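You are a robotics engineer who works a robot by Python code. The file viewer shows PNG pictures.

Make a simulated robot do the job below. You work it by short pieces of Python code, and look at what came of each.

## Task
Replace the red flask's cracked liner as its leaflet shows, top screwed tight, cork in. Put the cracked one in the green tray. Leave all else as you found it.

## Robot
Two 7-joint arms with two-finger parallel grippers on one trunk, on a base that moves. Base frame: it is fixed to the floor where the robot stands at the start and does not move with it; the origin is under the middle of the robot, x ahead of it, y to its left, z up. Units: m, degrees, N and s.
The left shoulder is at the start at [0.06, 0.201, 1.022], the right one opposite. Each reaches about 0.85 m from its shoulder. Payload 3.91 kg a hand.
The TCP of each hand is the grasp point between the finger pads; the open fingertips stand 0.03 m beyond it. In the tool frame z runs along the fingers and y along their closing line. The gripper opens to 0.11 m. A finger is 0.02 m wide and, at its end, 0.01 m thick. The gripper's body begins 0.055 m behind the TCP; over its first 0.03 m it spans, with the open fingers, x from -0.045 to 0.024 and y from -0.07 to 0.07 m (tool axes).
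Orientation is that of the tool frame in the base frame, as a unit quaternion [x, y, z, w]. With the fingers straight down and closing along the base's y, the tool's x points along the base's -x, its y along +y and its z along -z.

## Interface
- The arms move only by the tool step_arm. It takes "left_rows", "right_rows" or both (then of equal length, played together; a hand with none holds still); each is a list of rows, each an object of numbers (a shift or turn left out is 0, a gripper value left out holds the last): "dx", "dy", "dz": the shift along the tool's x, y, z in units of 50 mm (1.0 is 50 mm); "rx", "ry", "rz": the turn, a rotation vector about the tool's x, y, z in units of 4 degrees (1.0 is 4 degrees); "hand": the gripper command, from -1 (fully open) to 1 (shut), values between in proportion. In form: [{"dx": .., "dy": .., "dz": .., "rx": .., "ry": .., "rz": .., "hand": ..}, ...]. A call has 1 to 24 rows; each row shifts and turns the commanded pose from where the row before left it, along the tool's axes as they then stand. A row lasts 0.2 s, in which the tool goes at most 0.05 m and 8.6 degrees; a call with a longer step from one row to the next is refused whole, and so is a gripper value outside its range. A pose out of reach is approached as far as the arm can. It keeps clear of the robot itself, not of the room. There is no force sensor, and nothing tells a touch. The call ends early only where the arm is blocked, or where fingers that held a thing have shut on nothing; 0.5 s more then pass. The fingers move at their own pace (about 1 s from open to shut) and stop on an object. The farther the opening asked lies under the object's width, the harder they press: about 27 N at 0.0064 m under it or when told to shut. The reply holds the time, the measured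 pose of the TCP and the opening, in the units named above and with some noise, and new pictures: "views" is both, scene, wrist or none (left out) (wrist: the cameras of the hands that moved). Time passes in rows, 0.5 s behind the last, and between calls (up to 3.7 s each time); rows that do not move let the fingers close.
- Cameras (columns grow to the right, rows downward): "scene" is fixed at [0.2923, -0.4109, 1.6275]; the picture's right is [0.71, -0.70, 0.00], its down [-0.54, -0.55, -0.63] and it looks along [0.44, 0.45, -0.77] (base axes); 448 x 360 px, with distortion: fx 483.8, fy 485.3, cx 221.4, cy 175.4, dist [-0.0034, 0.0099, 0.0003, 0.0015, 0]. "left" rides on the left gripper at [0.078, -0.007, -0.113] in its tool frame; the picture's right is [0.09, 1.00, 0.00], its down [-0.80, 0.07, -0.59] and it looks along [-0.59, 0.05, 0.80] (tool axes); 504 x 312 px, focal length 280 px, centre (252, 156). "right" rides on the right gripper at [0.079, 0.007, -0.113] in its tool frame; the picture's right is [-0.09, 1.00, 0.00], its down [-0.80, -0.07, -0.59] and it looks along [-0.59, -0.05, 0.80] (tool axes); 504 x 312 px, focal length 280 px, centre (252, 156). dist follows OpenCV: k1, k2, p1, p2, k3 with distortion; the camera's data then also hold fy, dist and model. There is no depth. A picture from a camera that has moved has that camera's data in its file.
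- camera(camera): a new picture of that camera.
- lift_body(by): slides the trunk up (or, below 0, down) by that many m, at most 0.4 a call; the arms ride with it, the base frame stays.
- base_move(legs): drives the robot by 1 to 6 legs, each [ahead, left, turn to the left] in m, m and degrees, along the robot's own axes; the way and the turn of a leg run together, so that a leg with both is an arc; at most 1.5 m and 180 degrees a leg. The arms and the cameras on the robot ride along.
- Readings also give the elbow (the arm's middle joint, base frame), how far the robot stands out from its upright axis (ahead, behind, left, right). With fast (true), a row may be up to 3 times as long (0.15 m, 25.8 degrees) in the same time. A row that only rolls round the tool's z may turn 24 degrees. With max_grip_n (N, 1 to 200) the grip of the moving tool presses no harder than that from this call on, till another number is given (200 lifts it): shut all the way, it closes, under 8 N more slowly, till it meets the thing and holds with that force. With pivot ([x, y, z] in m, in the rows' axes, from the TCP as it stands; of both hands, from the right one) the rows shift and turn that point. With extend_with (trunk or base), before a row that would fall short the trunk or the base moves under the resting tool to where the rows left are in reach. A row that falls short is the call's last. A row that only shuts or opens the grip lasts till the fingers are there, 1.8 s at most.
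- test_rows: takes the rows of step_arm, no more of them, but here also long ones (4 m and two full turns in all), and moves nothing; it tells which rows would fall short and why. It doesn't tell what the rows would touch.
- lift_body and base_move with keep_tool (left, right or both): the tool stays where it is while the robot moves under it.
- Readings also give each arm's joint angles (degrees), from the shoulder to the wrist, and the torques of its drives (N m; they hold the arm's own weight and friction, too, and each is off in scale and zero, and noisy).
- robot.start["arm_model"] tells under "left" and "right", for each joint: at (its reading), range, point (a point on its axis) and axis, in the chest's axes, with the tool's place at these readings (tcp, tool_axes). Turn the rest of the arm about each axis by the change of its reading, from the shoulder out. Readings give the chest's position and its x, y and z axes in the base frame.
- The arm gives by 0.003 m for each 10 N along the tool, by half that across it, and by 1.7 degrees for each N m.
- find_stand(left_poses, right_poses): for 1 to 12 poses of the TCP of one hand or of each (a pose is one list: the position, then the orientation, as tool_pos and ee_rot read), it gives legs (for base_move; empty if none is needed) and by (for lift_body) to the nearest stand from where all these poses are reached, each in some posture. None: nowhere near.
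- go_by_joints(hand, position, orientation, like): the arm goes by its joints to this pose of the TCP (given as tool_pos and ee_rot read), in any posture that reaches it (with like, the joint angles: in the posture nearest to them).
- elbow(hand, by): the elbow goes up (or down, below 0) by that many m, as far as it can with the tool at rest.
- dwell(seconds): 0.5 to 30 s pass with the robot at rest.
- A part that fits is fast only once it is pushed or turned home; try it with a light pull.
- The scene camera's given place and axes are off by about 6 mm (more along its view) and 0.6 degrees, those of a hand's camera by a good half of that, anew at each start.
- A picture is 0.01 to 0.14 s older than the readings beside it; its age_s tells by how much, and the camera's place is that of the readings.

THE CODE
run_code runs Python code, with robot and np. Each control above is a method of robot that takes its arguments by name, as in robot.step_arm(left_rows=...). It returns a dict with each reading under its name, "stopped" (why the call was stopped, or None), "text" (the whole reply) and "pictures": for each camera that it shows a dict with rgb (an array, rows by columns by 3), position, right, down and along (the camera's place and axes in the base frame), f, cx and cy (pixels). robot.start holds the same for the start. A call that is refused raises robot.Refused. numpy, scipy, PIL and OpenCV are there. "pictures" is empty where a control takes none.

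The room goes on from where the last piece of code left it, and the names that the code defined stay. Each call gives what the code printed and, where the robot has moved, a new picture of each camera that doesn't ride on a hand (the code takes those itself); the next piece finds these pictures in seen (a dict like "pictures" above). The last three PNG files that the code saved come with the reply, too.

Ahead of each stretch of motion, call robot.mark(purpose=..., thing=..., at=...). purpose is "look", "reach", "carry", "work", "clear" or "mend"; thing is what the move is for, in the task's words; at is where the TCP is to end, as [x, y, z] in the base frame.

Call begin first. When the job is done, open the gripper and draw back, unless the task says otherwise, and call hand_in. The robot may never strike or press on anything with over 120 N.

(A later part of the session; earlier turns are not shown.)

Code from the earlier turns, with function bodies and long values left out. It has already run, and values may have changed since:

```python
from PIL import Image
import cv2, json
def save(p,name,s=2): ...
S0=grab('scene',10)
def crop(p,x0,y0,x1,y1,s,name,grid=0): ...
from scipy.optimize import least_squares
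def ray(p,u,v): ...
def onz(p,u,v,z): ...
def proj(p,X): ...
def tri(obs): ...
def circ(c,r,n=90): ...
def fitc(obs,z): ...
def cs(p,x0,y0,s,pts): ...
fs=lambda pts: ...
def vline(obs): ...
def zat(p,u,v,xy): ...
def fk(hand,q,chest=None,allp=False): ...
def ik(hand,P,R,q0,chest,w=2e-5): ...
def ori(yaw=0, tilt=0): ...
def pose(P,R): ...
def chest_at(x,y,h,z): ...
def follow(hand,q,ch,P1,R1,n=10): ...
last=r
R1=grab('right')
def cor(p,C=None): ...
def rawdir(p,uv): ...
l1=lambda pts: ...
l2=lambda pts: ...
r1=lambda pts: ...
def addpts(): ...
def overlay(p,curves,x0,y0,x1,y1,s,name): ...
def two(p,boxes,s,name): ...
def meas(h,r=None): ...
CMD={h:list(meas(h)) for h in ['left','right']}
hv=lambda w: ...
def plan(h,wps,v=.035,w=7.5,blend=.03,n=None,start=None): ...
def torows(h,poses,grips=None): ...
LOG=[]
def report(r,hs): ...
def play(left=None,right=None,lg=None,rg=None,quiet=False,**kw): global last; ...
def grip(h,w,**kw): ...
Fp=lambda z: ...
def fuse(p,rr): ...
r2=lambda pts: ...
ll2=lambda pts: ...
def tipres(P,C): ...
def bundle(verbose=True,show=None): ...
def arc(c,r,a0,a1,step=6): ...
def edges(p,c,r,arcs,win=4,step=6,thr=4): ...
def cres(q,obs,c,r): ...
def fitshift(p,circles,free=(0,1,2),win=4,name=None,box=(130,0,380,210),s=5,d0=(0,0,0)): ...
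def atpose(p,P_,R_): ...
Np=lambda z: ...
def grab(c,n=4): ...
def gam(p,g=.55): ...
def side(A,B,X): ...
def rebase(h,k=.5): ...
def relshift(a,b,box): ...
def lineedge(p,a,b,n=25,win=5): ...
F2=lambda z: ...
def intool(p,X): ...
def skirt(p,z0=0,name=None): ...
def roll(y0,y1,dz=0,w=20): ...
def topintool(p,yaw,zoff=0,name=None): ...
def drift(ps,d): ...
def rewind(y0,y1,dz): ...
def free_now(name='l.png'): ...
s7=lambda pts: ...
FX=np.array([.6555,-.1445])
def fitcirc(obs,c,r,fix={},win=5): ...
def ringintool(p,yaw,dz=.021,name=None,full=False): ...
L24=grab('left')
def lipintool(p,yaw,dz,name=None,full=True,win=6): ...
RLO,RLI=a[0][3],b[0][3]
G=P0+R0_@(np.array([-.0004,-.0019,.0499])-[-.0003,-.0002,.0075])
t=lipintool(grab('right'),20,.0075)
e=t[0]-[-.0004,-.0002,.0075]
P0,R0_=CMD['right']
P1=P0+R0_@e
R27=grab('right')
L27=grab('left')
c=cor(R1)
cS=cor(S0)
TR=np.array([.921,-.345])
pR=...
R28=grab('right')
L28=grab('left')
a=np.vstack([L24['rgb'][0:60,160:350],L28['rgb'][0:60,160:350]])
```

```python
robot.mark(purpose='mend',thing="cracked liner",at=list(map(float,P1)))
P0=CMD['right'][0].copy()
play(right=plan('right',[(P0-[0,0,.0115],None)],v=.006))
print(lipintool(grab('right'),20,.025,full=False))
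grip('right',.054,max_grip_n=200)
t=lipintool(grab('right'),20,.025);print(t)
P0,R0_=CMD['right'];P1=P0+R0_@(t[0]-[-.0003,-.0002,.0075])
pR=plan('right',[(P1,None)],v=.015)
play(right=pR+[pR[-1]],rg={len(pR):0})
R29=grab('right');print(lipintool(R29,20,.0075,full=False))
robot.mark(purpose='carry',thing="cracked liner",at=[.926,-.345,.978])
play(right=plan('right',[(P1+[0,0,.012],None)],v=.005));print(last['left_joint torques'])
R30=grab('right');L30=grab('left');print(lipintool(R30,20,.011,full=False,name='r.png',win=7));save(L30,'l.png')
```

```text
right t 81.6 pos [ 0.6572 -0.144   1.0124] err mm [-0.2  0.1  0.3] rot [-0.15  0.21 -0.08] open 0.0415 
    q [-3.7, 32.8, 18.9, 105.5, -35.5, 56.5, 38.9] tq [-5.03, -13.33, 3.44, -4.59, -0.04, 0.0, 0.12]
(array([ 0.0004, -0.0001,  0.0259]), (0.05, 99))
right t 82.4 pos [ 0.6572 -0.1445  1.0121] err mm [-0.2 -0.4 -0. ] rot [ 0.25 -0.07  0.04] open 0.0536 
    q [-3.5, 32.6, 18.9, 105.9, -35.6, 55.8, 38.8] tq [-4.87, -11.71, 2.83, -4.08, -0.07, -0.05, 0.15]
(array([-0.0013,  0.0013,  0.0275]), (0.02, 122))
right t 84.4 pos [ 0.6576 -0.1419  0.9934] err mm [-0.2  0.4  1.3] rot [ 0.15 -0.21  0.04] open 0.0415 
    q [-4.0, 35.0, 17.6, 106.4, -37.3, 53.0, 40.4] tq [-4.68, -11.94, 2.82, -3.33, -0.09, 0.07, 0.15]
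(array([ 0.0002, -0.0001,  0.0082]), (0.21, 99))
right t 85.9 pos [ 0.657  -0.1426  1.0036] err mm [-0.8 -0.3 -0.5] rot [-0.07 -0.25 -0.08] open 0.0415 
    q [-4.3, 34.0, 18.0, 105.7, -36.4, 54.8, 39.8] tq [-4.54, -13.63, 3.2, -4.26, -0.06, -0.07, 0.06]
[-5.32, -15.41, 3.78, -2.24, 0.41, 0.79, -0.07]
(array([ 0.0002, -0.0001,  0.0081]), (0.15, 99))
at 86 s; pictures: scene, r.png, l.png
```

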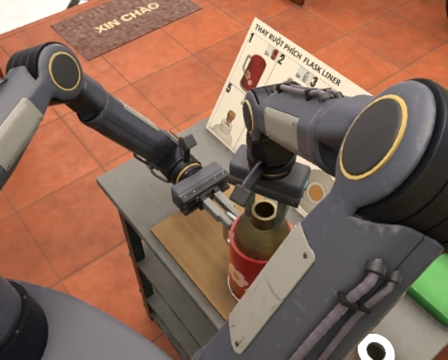

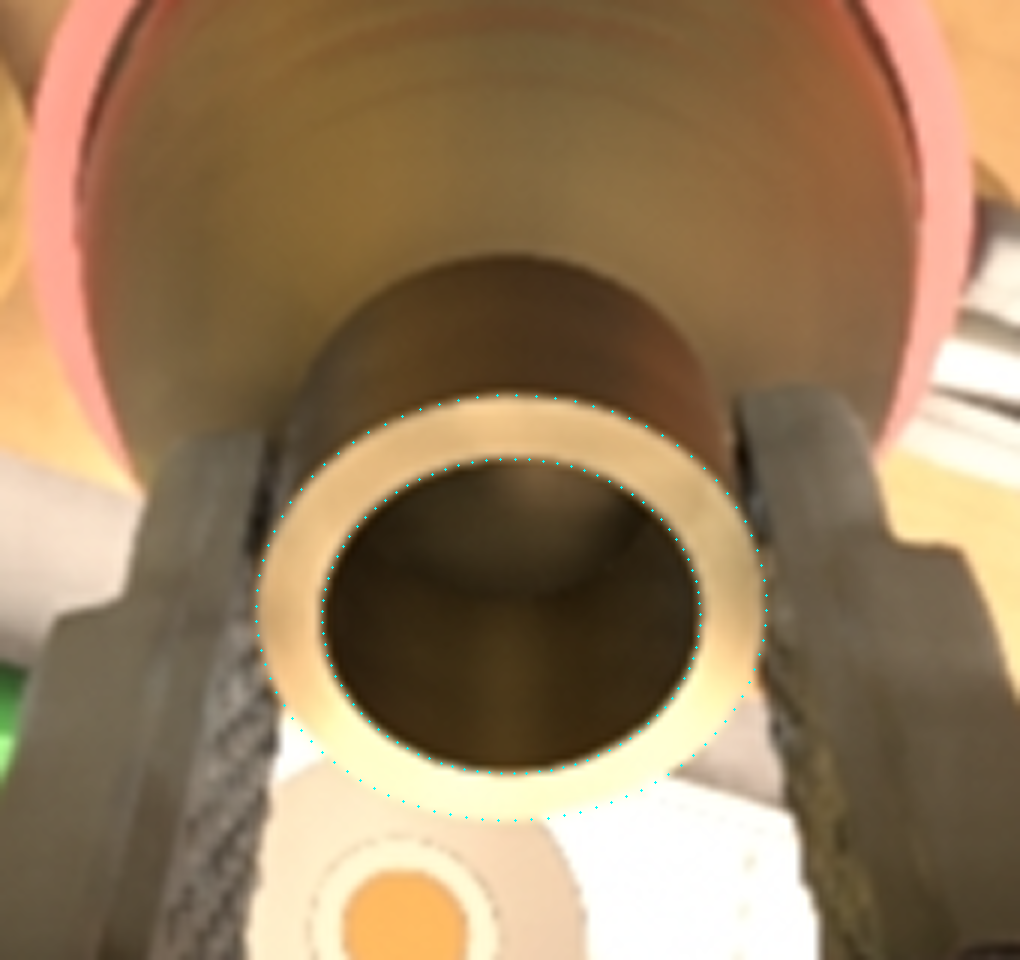

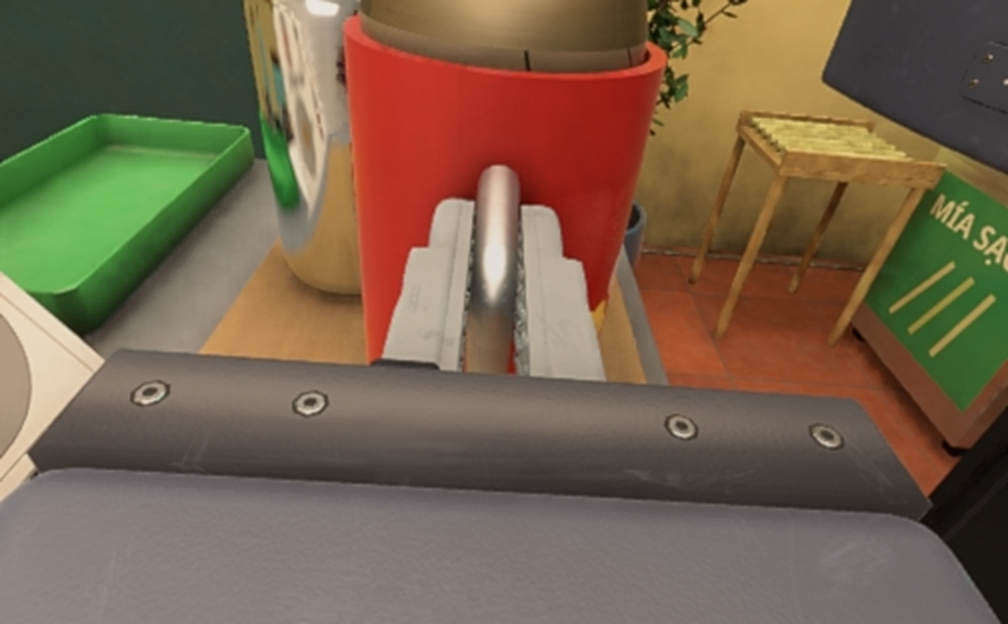

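```python
play(right=plan('right',[([.657,-.144,1.04],None),([.657,-.144,1.17],None)],v=.025))
R31=grab('right');L31=grab('left');S31=grab('scene');print(lipintool(R31,20,.010,full=False,name='r.png',win=7));crop(L31,160,0,350,70,7,'l.png',10)
```

```text
right t 88.1 pos [ 0.6571 -0.1463  1.1685] err mm [ 0.1 -2.3 -1.5] rot [-0.19 -0.27 -0.08] open 0.0415 
    q [-6.3, 21.5, 25.3, 90.9, -26.7, 81.4, 32.6] tq [-4.5, -11.8, 3.59, -6.13, 0.05, -0.08, 0.1]
(array([ 0.0003, -0.0001,  0.008 ]), (0.18, 96))
at 88 s; pictures: scene, r.png, l.png
```

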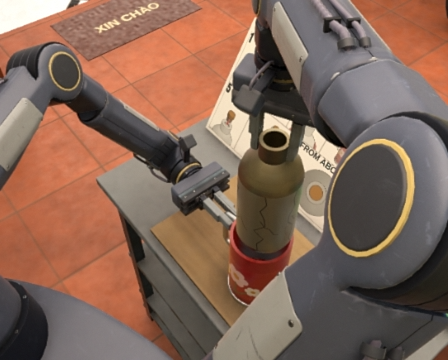

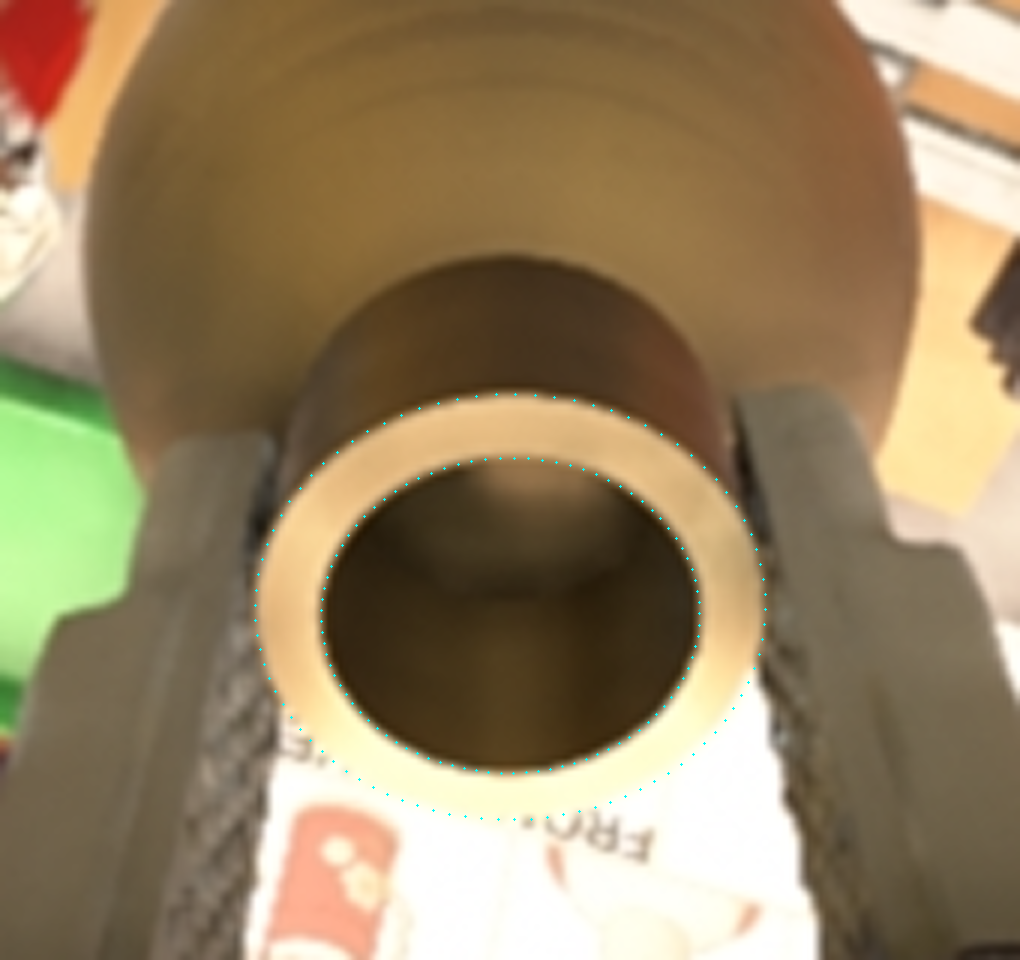

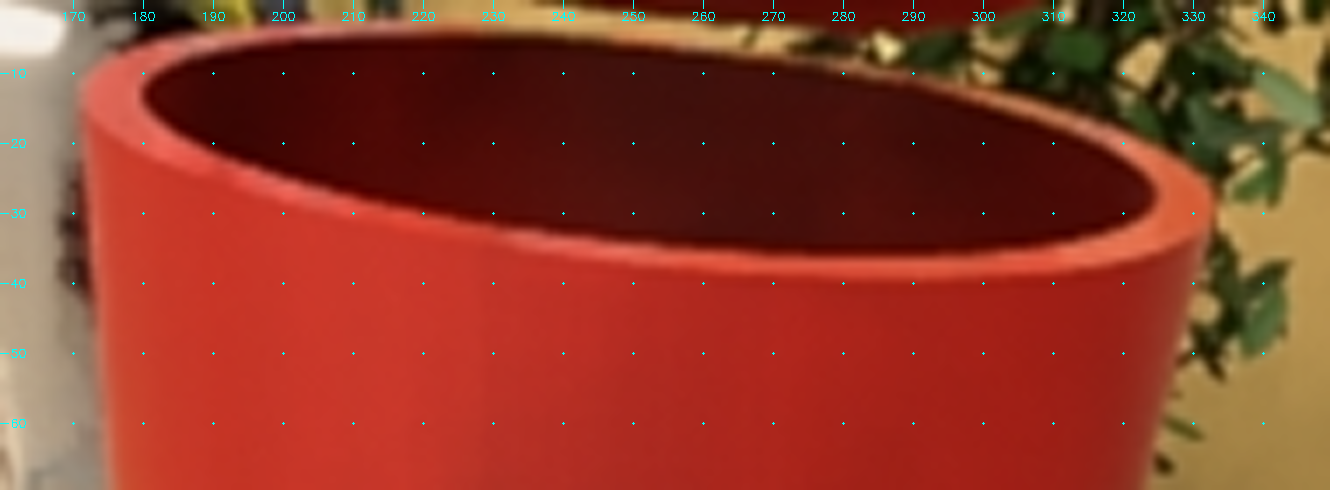

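```python
rebase('right')
TR=np.array([.924,-.345])
pR=plan('right',[([.68,-.15,1.24],ori(18)),([.84,-.305,1.238],ori(4)),([*TR,1.10],ori(0)),([*TR,.992],ori(0))],blend=.035,v=.036)
print(len(pR),robot.test_rows(right_rows=torows('right',pR))['text'])
print('clear of new liner',min(max(np.linalg.norm(P_[:2]-Np(0)[:2])-.095,P_[2]-.236-.974) for P_,_ in pR))
play(right=pR)
R32=grab('right');L32=grab('left');S32=grab('scene');print(lipintool(R32,0,.010,full=False,win=7));save(R32,'r.png');crop(L32,0,20,170,180,7,'l.png',10);crop(gam(S32,.6),210,190,310,290,8,'s.png')
print(last['left_tool_pos'],last['chest position'])
```

```text
18 every row is in reach
clear of new liner 0.02399485481167618
right t 92.7 pos [ 0.9215 -0.3461  0.9922] err mm [-2.5 -1.1  0.2] rot [ 0.   -0.23 -0.11] open 0.0415 
    q [17.7, 56.5, 13.2, 44.6, -31.7, 77.2, 10.8] tq [-7.24, -21.53, 2.75, -5.66, -0.02, -0.01, 0.14]
(array([ 0.0004, -0.0002,  0.0078]), (0.17, 99))
[0.6635, -0.0486, 0.8829] [0.2144, -0.1511, 1.1213]
at 93 s; pictures: scene, r.png, l.png, s.png
```

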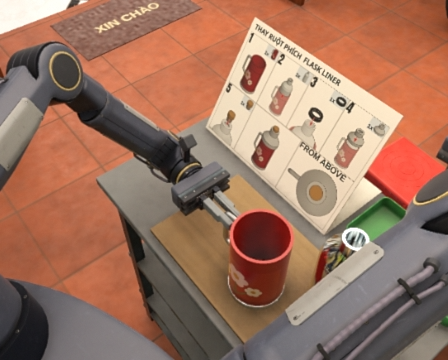

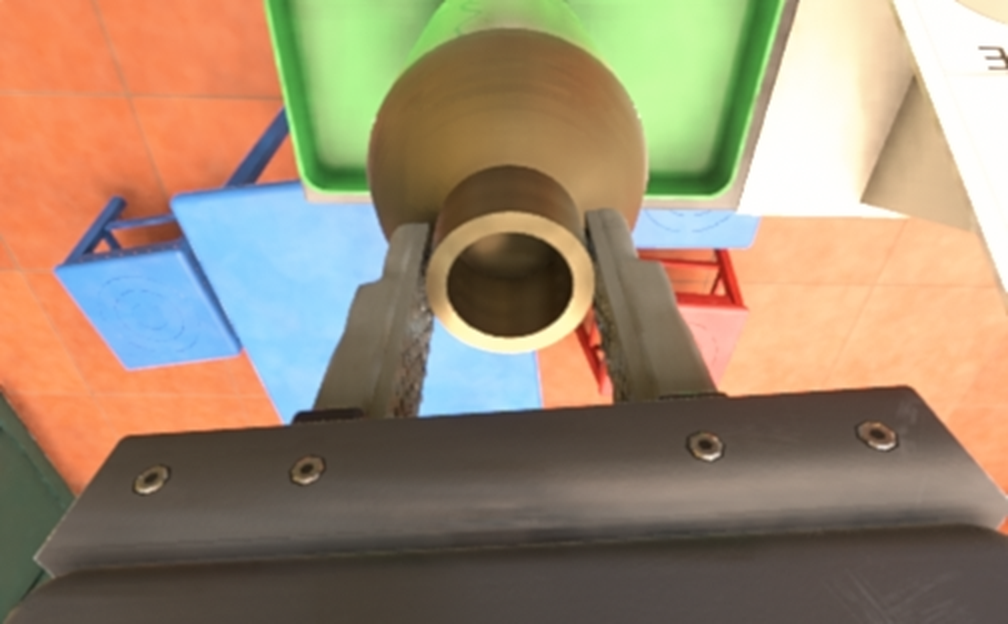

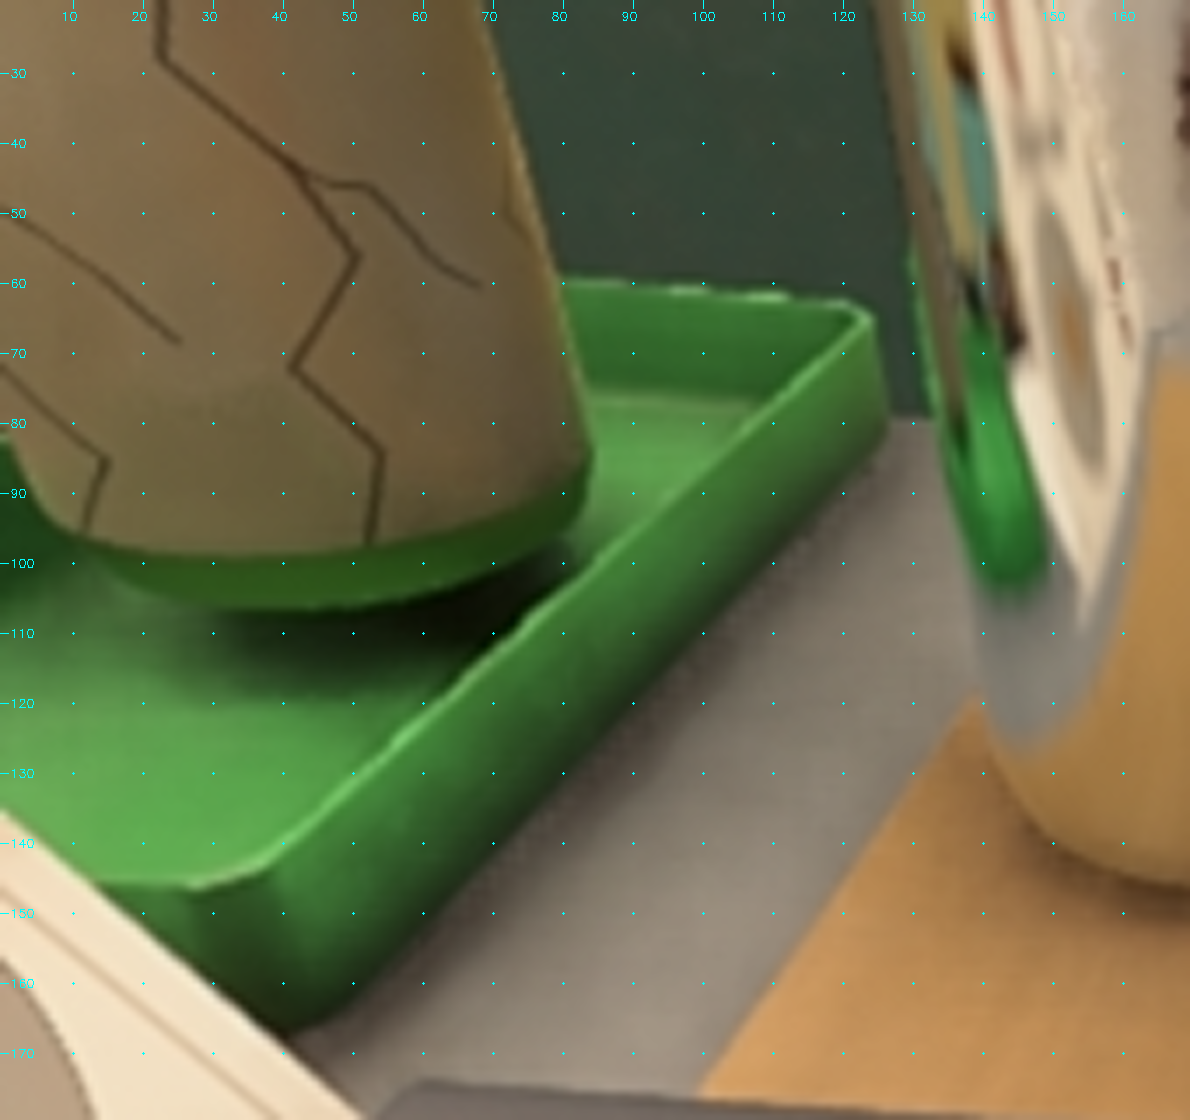

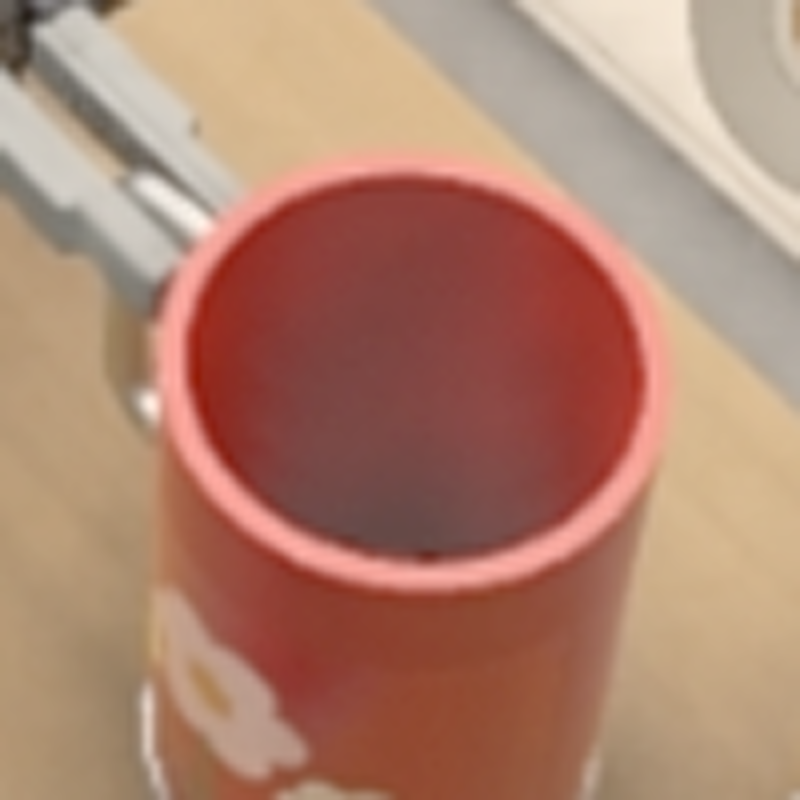

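```python
t0=last['right_joint torques'][1]
play(right=plan('right',[([*TR,.9772],None)],v=.007))
for i in range(3):
    if last['right_joint torques'][1]-t0>1.3: break
    play(right=[(CMD['right'][0]-[0,0,.0015],CMD['right'][1])])
L33=grab('left');crop(L33,0,20,170,180,6,'l.png',10);print(lipintool(grab('right'),0,.008,full=False))
```

```text
right t 93.8 pos [ 0.9229 -0.3446  0.9776] err mm [-1.1  0.4  0.4] rot [ 0.   -0.23 -0.11] open 0.0415 
    q [18.0, 57.7, 12.9, 44.9, -31.8, 75.6, 10.9] tq [-7.21, -21.17, 2.57, -5.79, -0.01, 0.01, 0.1]
right t 94.2 pos [ 0.9237 -0.3442  0.9768] err mm [-0.3  0.8  1.1] rot [ 0.   -0.23 -0.11] open 0.0415 
    q [18.0, 57.9, 12.9, 44.6, -31.8, 75.7, 10.9] tq [-7.77, -21.29, 2.63, -6.21, -0.05, 0.04, 0.09]
right t 94.8 pos [ 0.9241 -0.3444  0.9762] err mm [0.1 0.6 2. ] rot [ 0.   -0.23 -0.11] open 0.0415 
    q [17.9, 58.1, 12.9, 44.5, -31.8, 75.6, 10.9] tq [-7.7, -21.46, 2.63, -6.09, 0.0, 0.02, 0.07]
right t 95.2 pos [ 0.9243 -0.3446  0.9757] err mm [0.3 0.4 3. ] rot [ 0.   -0.34 -0.11] open 0.0415 
    q [18.0, 58.2, 12.9, 44.5, -31.7, 75.5, 10.9] tq [-6.43, -19.14, 2.58, -5.18, 0.08, -0.08, 0.08]
(array([ 0.0005, -0.0002,  0.0077]), (0.21, 99))
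at 95 s; pictures: scene, l.png
```

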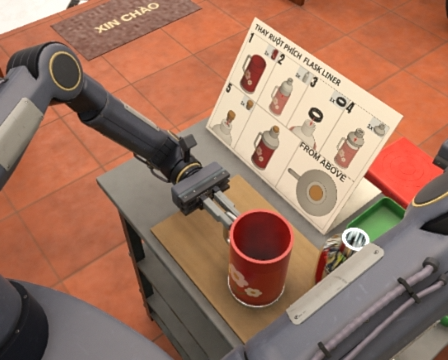

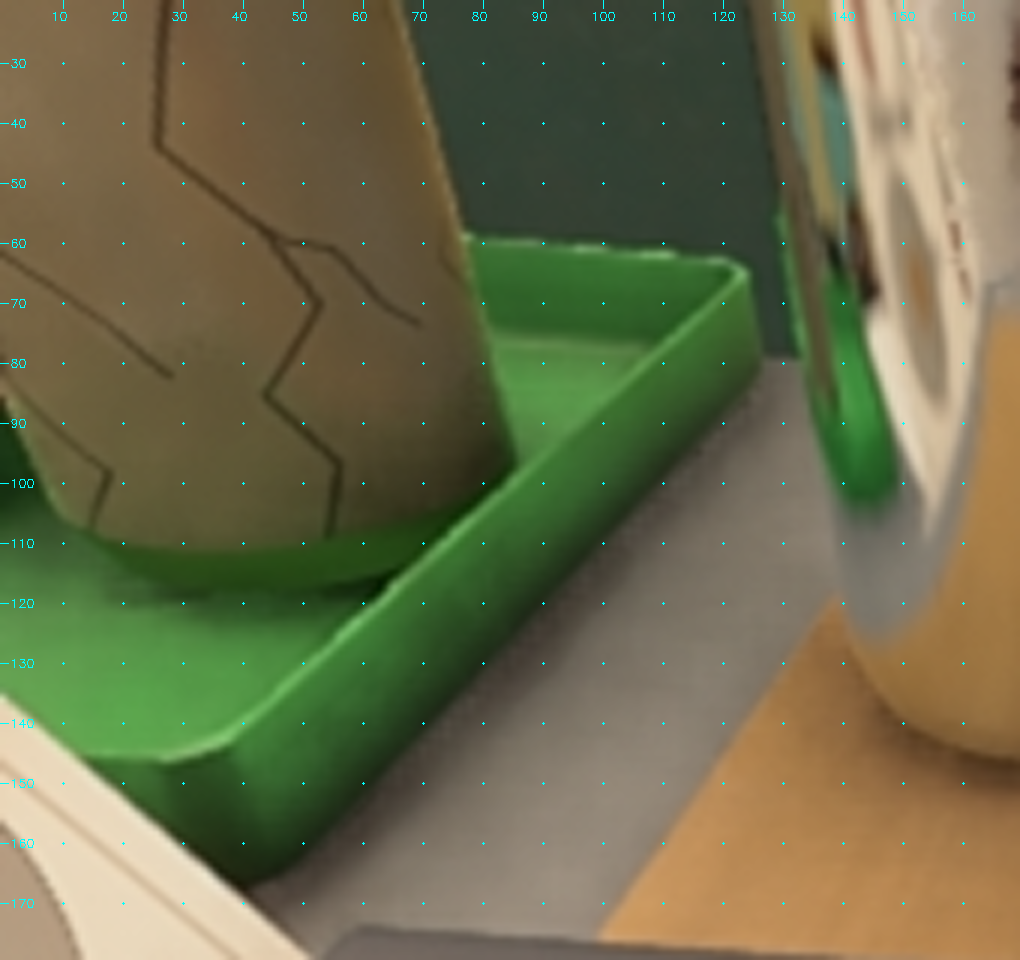

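```python
robot.mark(purpose='clear',thing="cracked liner",at=[*map(float,TR),1.04])
grip('right',.068)
print(lipintool(grab('right'),0,.007))
rebase('right')
robot.mark(purpose='reach',thing="new liner",at=list(map(float,Np(.981))))
pR=plan('right',[([*TR,1.055],ori(2)),(Np(1.045),ori(20)),(Np(1.02),ori(20))],blend=.035,v=.04)
play(right=pR)
R34=grab('right');t=lipintool(R34,20,.0465,name='r.png',win=5);print(t);save(R34,'r2.png')
```

```text
right t 96.0 pos [ 0.9228 -0.3429  0.9748] err mm [-1.2  2.1  2.1] rot [ 0.   -0.23 -0.11] open 0.0674 
    q [18.0, 58.2, 12.9, 44.8, -31.7, 75.3, 11.0] tq [-6.82, -19.55, 2.67, -5.5, 0.01, 0.07, 0.07]
(array([-0.0018, -0.0016,  0.0073]), (0.13, 122))
right t 98.7 pos [ 0.7321 -0.2711  1.0221] err mm [1.9 1.3 2.1] rot [0.   0.   0.15] open 0.0674 
    q [14.7, 28.5, 18.2, 98.4, -33.8, 59.5, 15.1] tq [-5.2, -12.89, 3.36, -4.59, -0.09, 0.11, 0.07]
(array([ 0.0013, -0.0008,  0.0482]), (0.26, 101))
at 99 s; pictures: scene, r.png, r2.png
```

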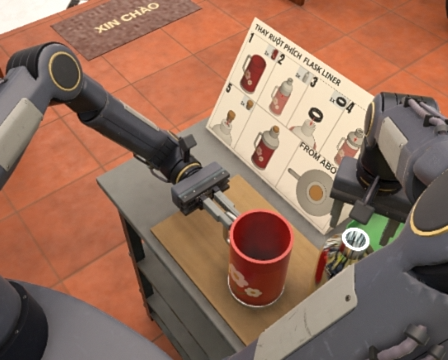

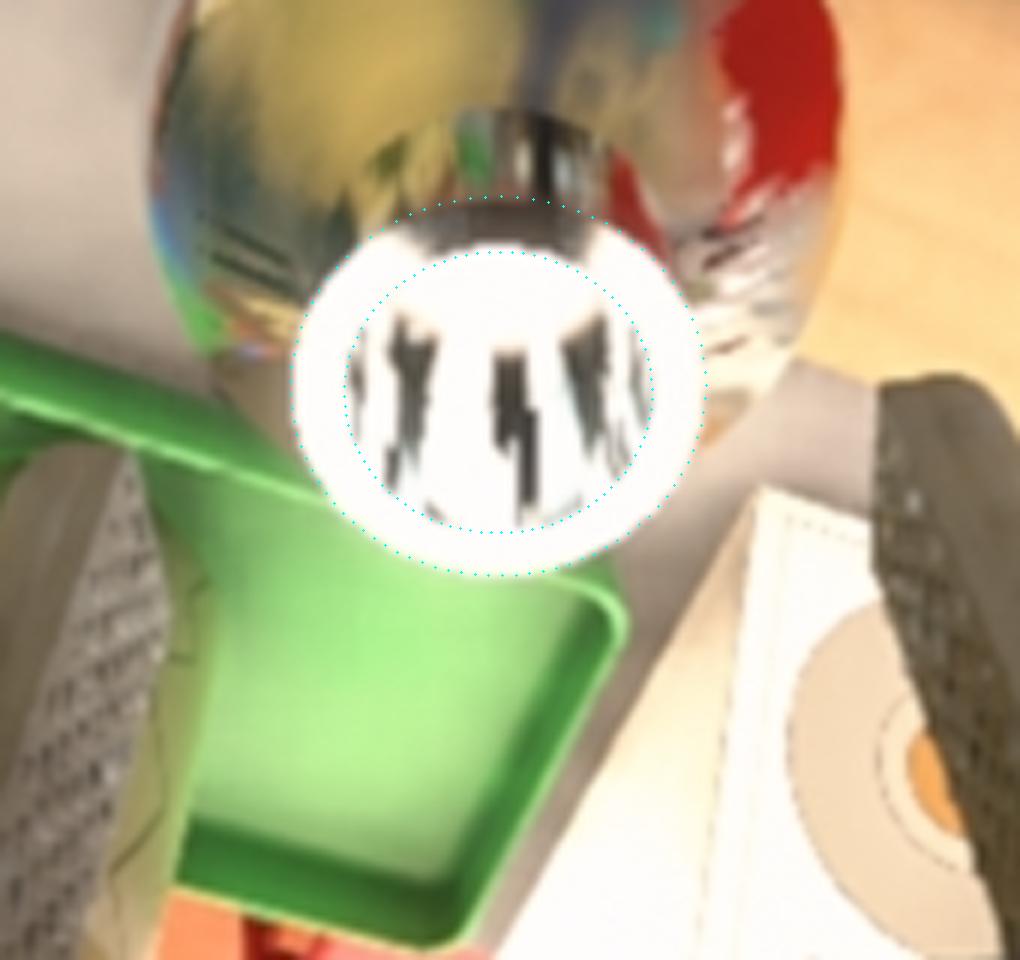

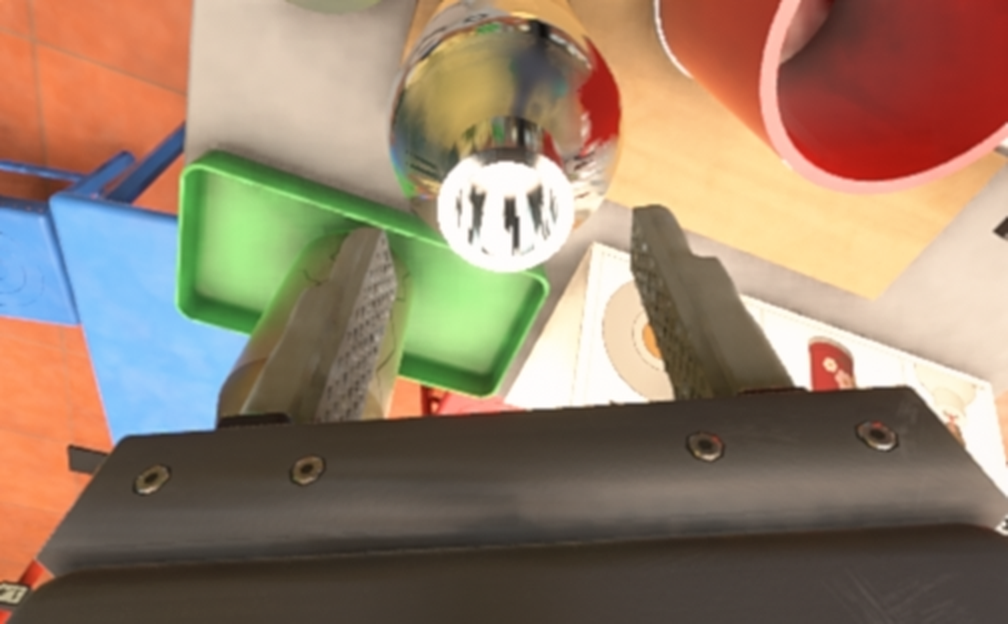

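```python
P0,R0_=CMD['right']; G=P0+R0_@(t[0]-[.0002,-.0002,.0075])
play(right=plan('right',[(G,None)],v=.02),rg={1:.056})
t=lipintool(grab('right'),20,.0075,name='r0.png'); print(t)
e=t[0]-[.0002,-.0002,.0075]; assert np.linalg.norm(e)<.005
e[2]*=.5
P0,R0_=CMD['right'];P1=P0+R0_@e
play(right=[(P1,R0_),(P1,R0_)],rg={1:0})
R35=grab('right');print(lipintool(R35,20,.0075,full=False))
robot.mark(purpose='carry',thing="new liner",at=[.656,-.1445,.993])
play(right=plan('right',[(P1+[0,0,.012],None)],v=.006))
R36=grab('right');print(lipintool(R36,20,.0075,full=False,name='r.png'))
```

```text
right t 99.9 pos [ 0.7306 -0.2728  0.98  ] err mm [1.2 0.6 0.7] rot [-0.13  0.09  0.04] open 0.0557 
    q [16.5, 32.7, 17.7, 100.7, -37.6, 53.8, 17.8] tq [-5.24, -13.6, 3.17, -3.85, -0.06, -0.05, 0.13]
(array([-0.0009,  0.0003,  0.0066]), (0.26, 116))
right t 101.3 pos [ 0.7295 -0.2723  0.9808] err mm [-0.8  0.3  1. ] rot [0.07 0.25 0.04] open 0.0416 
    q [16.5, 32.8, 17.7, 100.4, -37.4, 54.0, 17.6] tq [-5.19, -14.3, 3.53, -4.34, -0.1, 0.02, 0.16]
(array([-0.0006, -0.0001,  0.0074]), (0.41, 92))
right t 103.1 pos [ 0.7289 -0.2709  0.9913] err mm [-1.4  1.7 -0.5] rot [-0.06  0.34 -0.08] open 0.0416 
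    q [16.2, 31.4, 18.2, 100.2, -36.5, 55.5, 17.2] tq [-5.0, -14.18, 3.45, -4.38, -0.04, -0.02, 0.15]
(array([-0.0007, -0.0001,  0.0076]), (0.4, 92))
at 103 s; pictures: scene, r0.png, r.png
```

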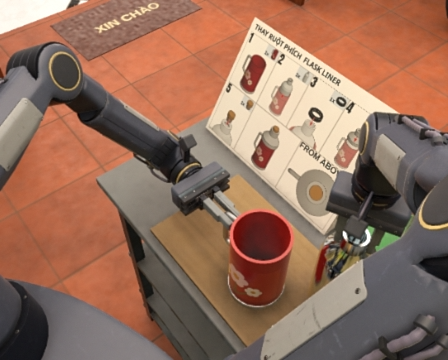

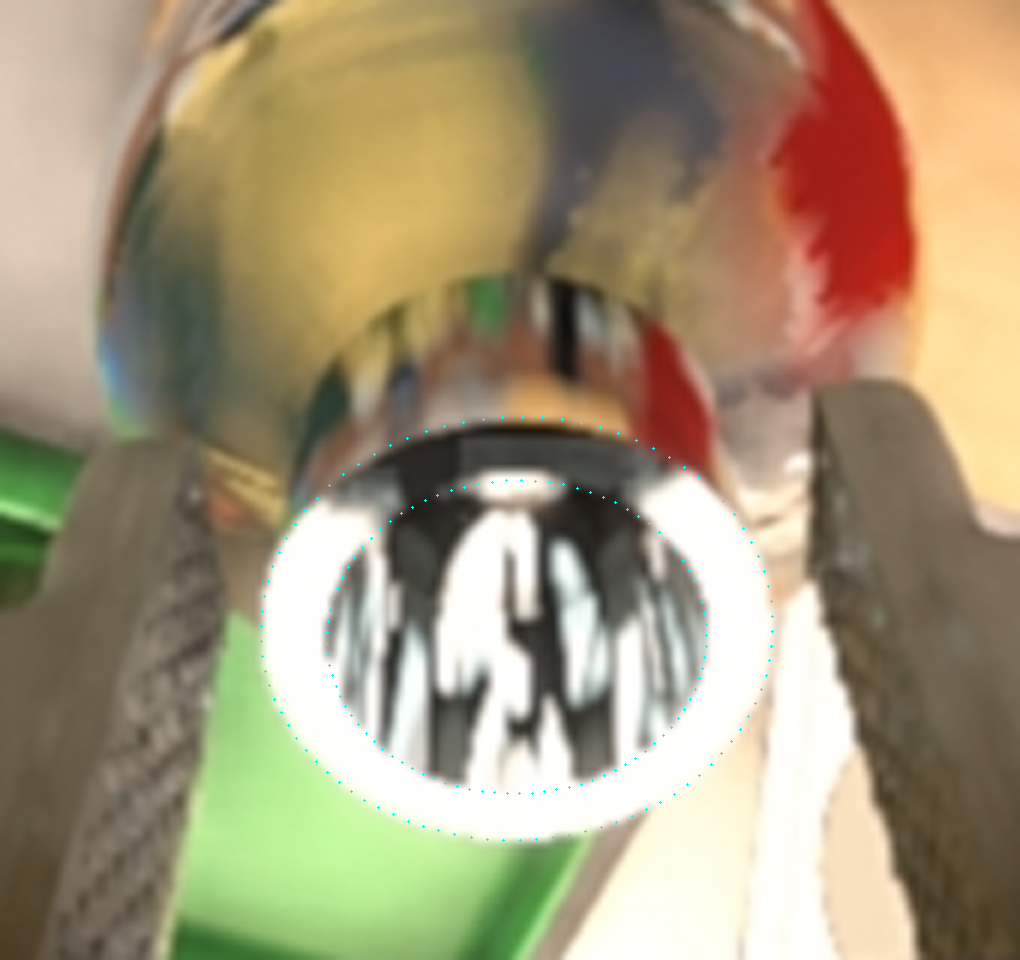

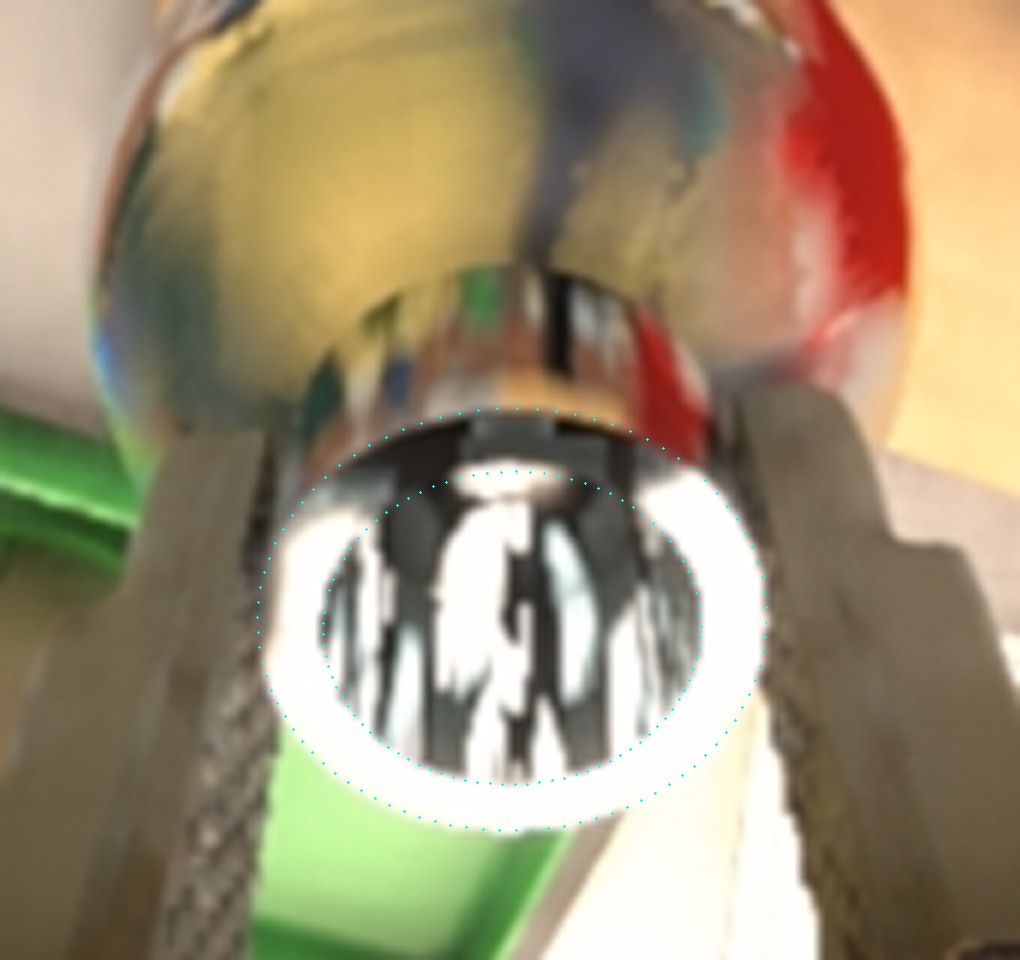

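```python
rebase('right')
pR=plan('right',[([.725,-.263,1.19],ori(20)),([.6555,-.1445,1.185],None),([.6555,-.1445,1.163],None)],blend=.035,v=.035)
print(min(max(np.linalg.norm(P_[:2]-FX)-.102,P_[2]-.235-.924) for P_,_ in pR[:-2]))
play(right=pR)
R37=grab('right');L37=grab('left',6);S37=grab('scene',8);print(lipintool(R37,20,.008,full=False));crop(gam(L37,.8),160,0,350,70,7,'l.png',10);crop(gam(S37,.8),215,190,310,280,11,'s.png',10);save(R37,'r.png')
```

```text
0.026332635723125275
right t 106.1 pos [ 0.6585 -0.1426  1.1613] err mm [ 3.   1.9 -1.7] rot [-0.06  0.34 -0.08] open 0.0416 
    q [-3.5, 22.9, 28.9, 91.2, -28.1, 81.1, 34.0] tq [-4.5, -11.57, 3.51, -6.53, -0.01, 0.13, 0.09]
(array([-0.0005, -0.0001,  0.0076]), (0.5, 71))
at 106 s; pictures: scene, l.png, s.png, r.png
```

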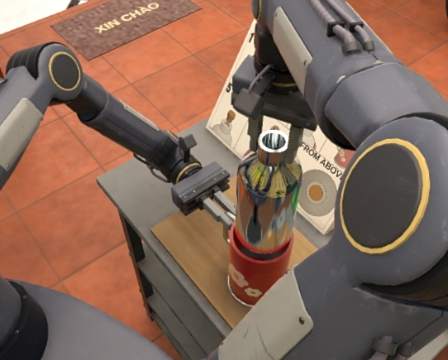

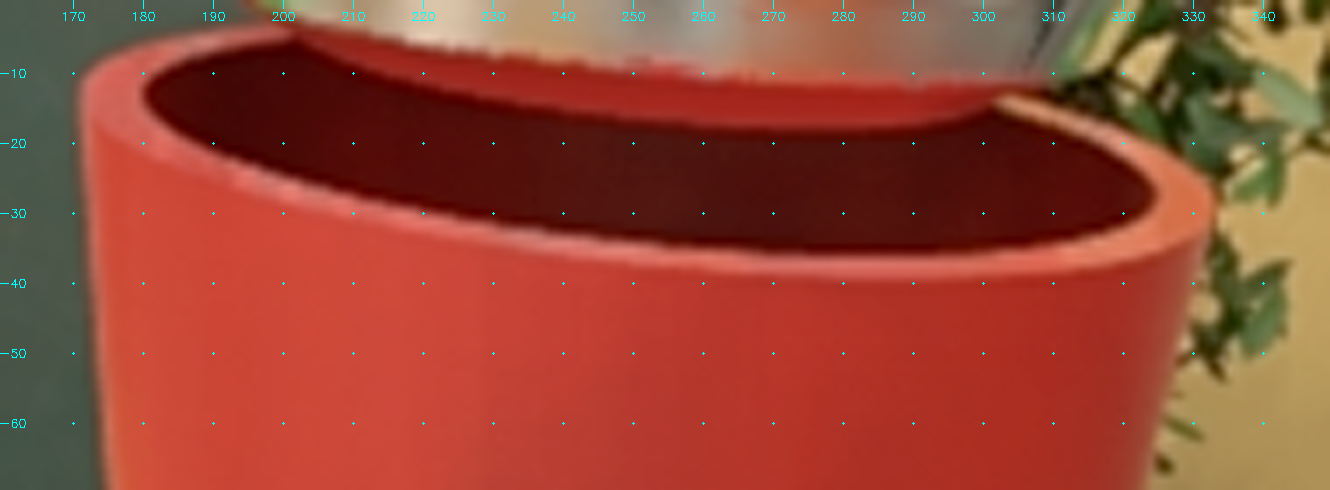

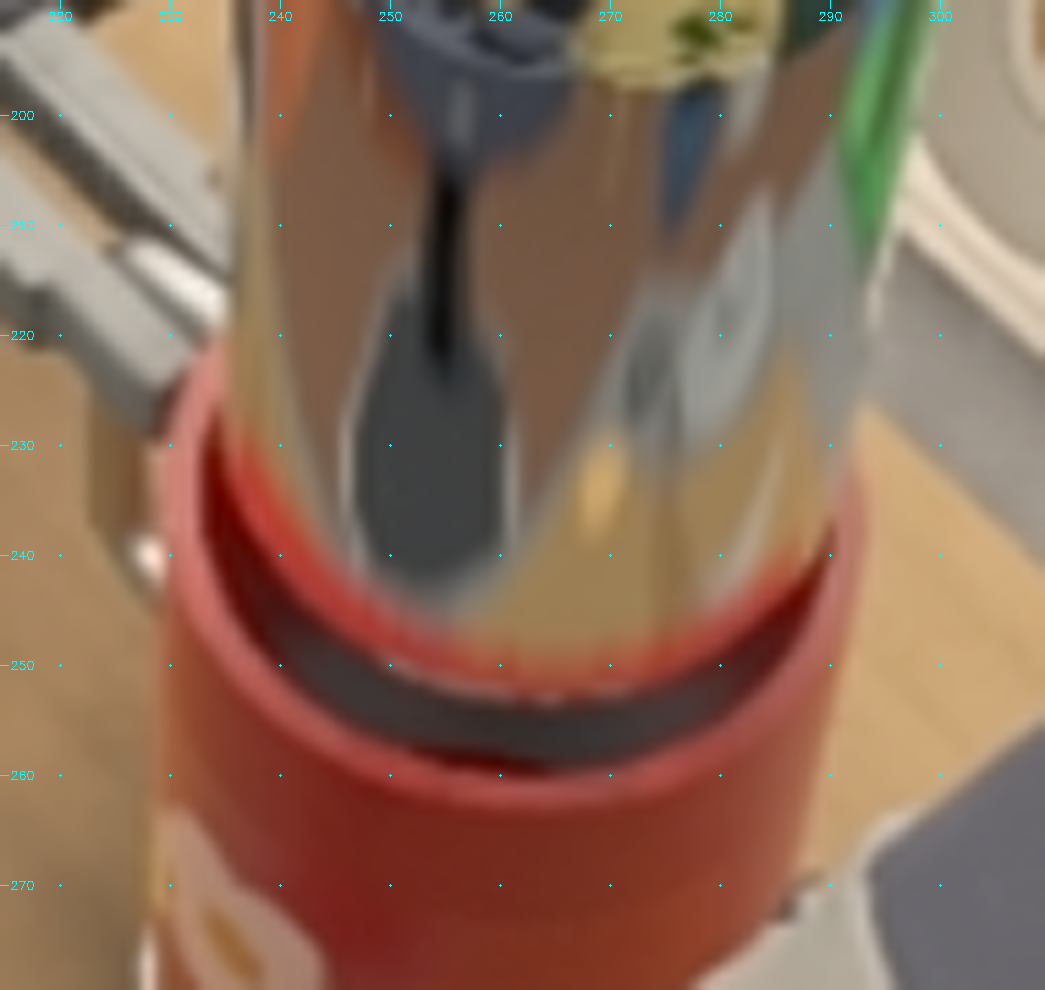

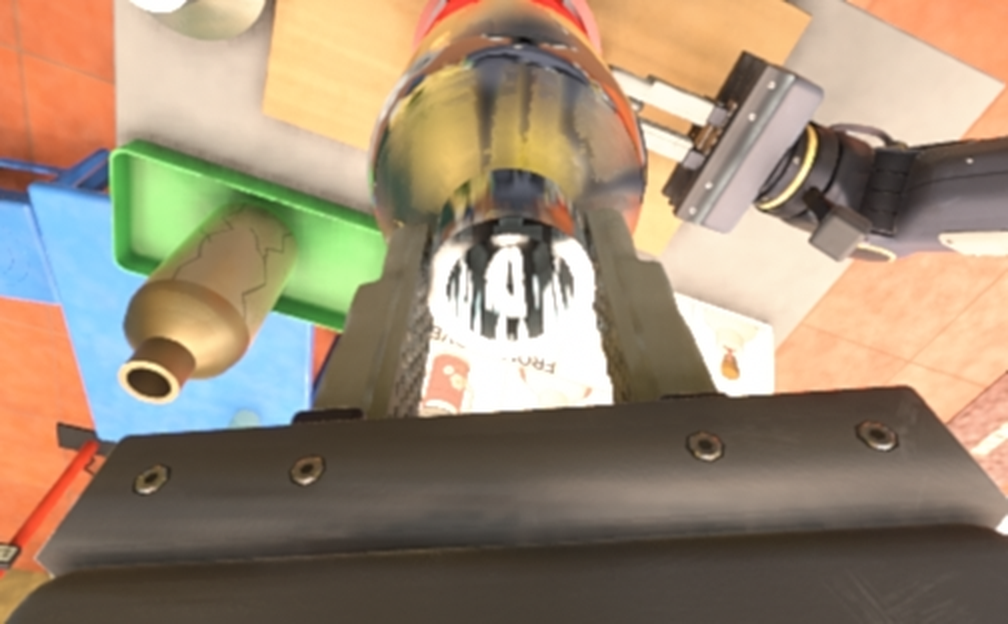

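```python
RIM=np.array([.6558,-.1445,.9235])
def anchored(p,arcs,free):
    d=fitshift(p,[(RIM,.049,arcs[0]),(RIM,.0545,arcs[1])],free=free,win=2.5 if p['cam']=='scene' else 3.5); q=dict(p); q['position']=p['position']-d[0]; print(p['cam'],d); return q
La=anchored(L37,[[(-20,190)],[(-10,180)]],(0,1,2)); Sa=anchored(S37,[[(120,310)],[(110,310)]],(0,1))
l7=lambda pts:cs(La,160,0,7,pts); s11=lambda pts:cs(Sa,215,190,11,pts)
ch=l7([(250,8),(300,31),(400,48),(500,59),(700,77),(850,86),(950,86),(1040,86),(1085,76)]); ft=l7([(310,52),(380,84),(500,107),(650,123),(800,131),(920,127),(990,106)])
chS=s11([(220,400),(245,520),(320,620),(420,680),(540,700),(650,685),(750,625),(830,520)])
def f(x): return np.r_[cres(cor(La),ch,x[:3],x[3]),cres(cor(Sa),chS,x[:3],x[3]),cres(cor(La),ft,[x[0],x[1],x[4]],x[5])]
o=least_squares(f,[.657,-.145,.936,.047,.927,.037],x_scale=.002);print(o.x,o.x[:2]-RIM[:2],o.fun.round(1))
overlay(La,[circ(o.x[:3],o.x[3]),circ([*o.x[:2],o.x[4]],o.x[5]),circ(RIM,.049)],160,0,350,70,7,'l.png')
overlay(Sa,[circ(o.x[:3],o.x[3]),circ(RIM,.049)],215,190,310,280,10,'s.png')
print('lip in scene',fitshift(Sa,[([.657,-.1445,1.1545],RLO,[(0,360)])],free=(0,1),win=3))
crop(R37,180,0,330,60,8,'r.png',10)
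```

```text
left (array([-0.0014, -0.0027, -0.0013]), 0.76, 47)
scene (array([-0.0002,  0.0007,  0.    ]), 0.02, 35)
[ 0.6597 -0.1423  0.9343  0.047   0.9294  0.0368] [0.0039 0.0022] [-0.6  0.7  0.4 -0.  -0.4 -0.3 -0.3  0.4  0.3  0.3 -0.5 -0.4 -0.1 -0.2 -0.  -0.3  0.8 -1.3  0.2  0.3  0.1  0.2  0.4  0.1]
lip in scene (array([ 0.0002, -0.0003,  0.    ]), 0.25, 48)
at 106 s; pictures: l.png, s.png, r.png
```

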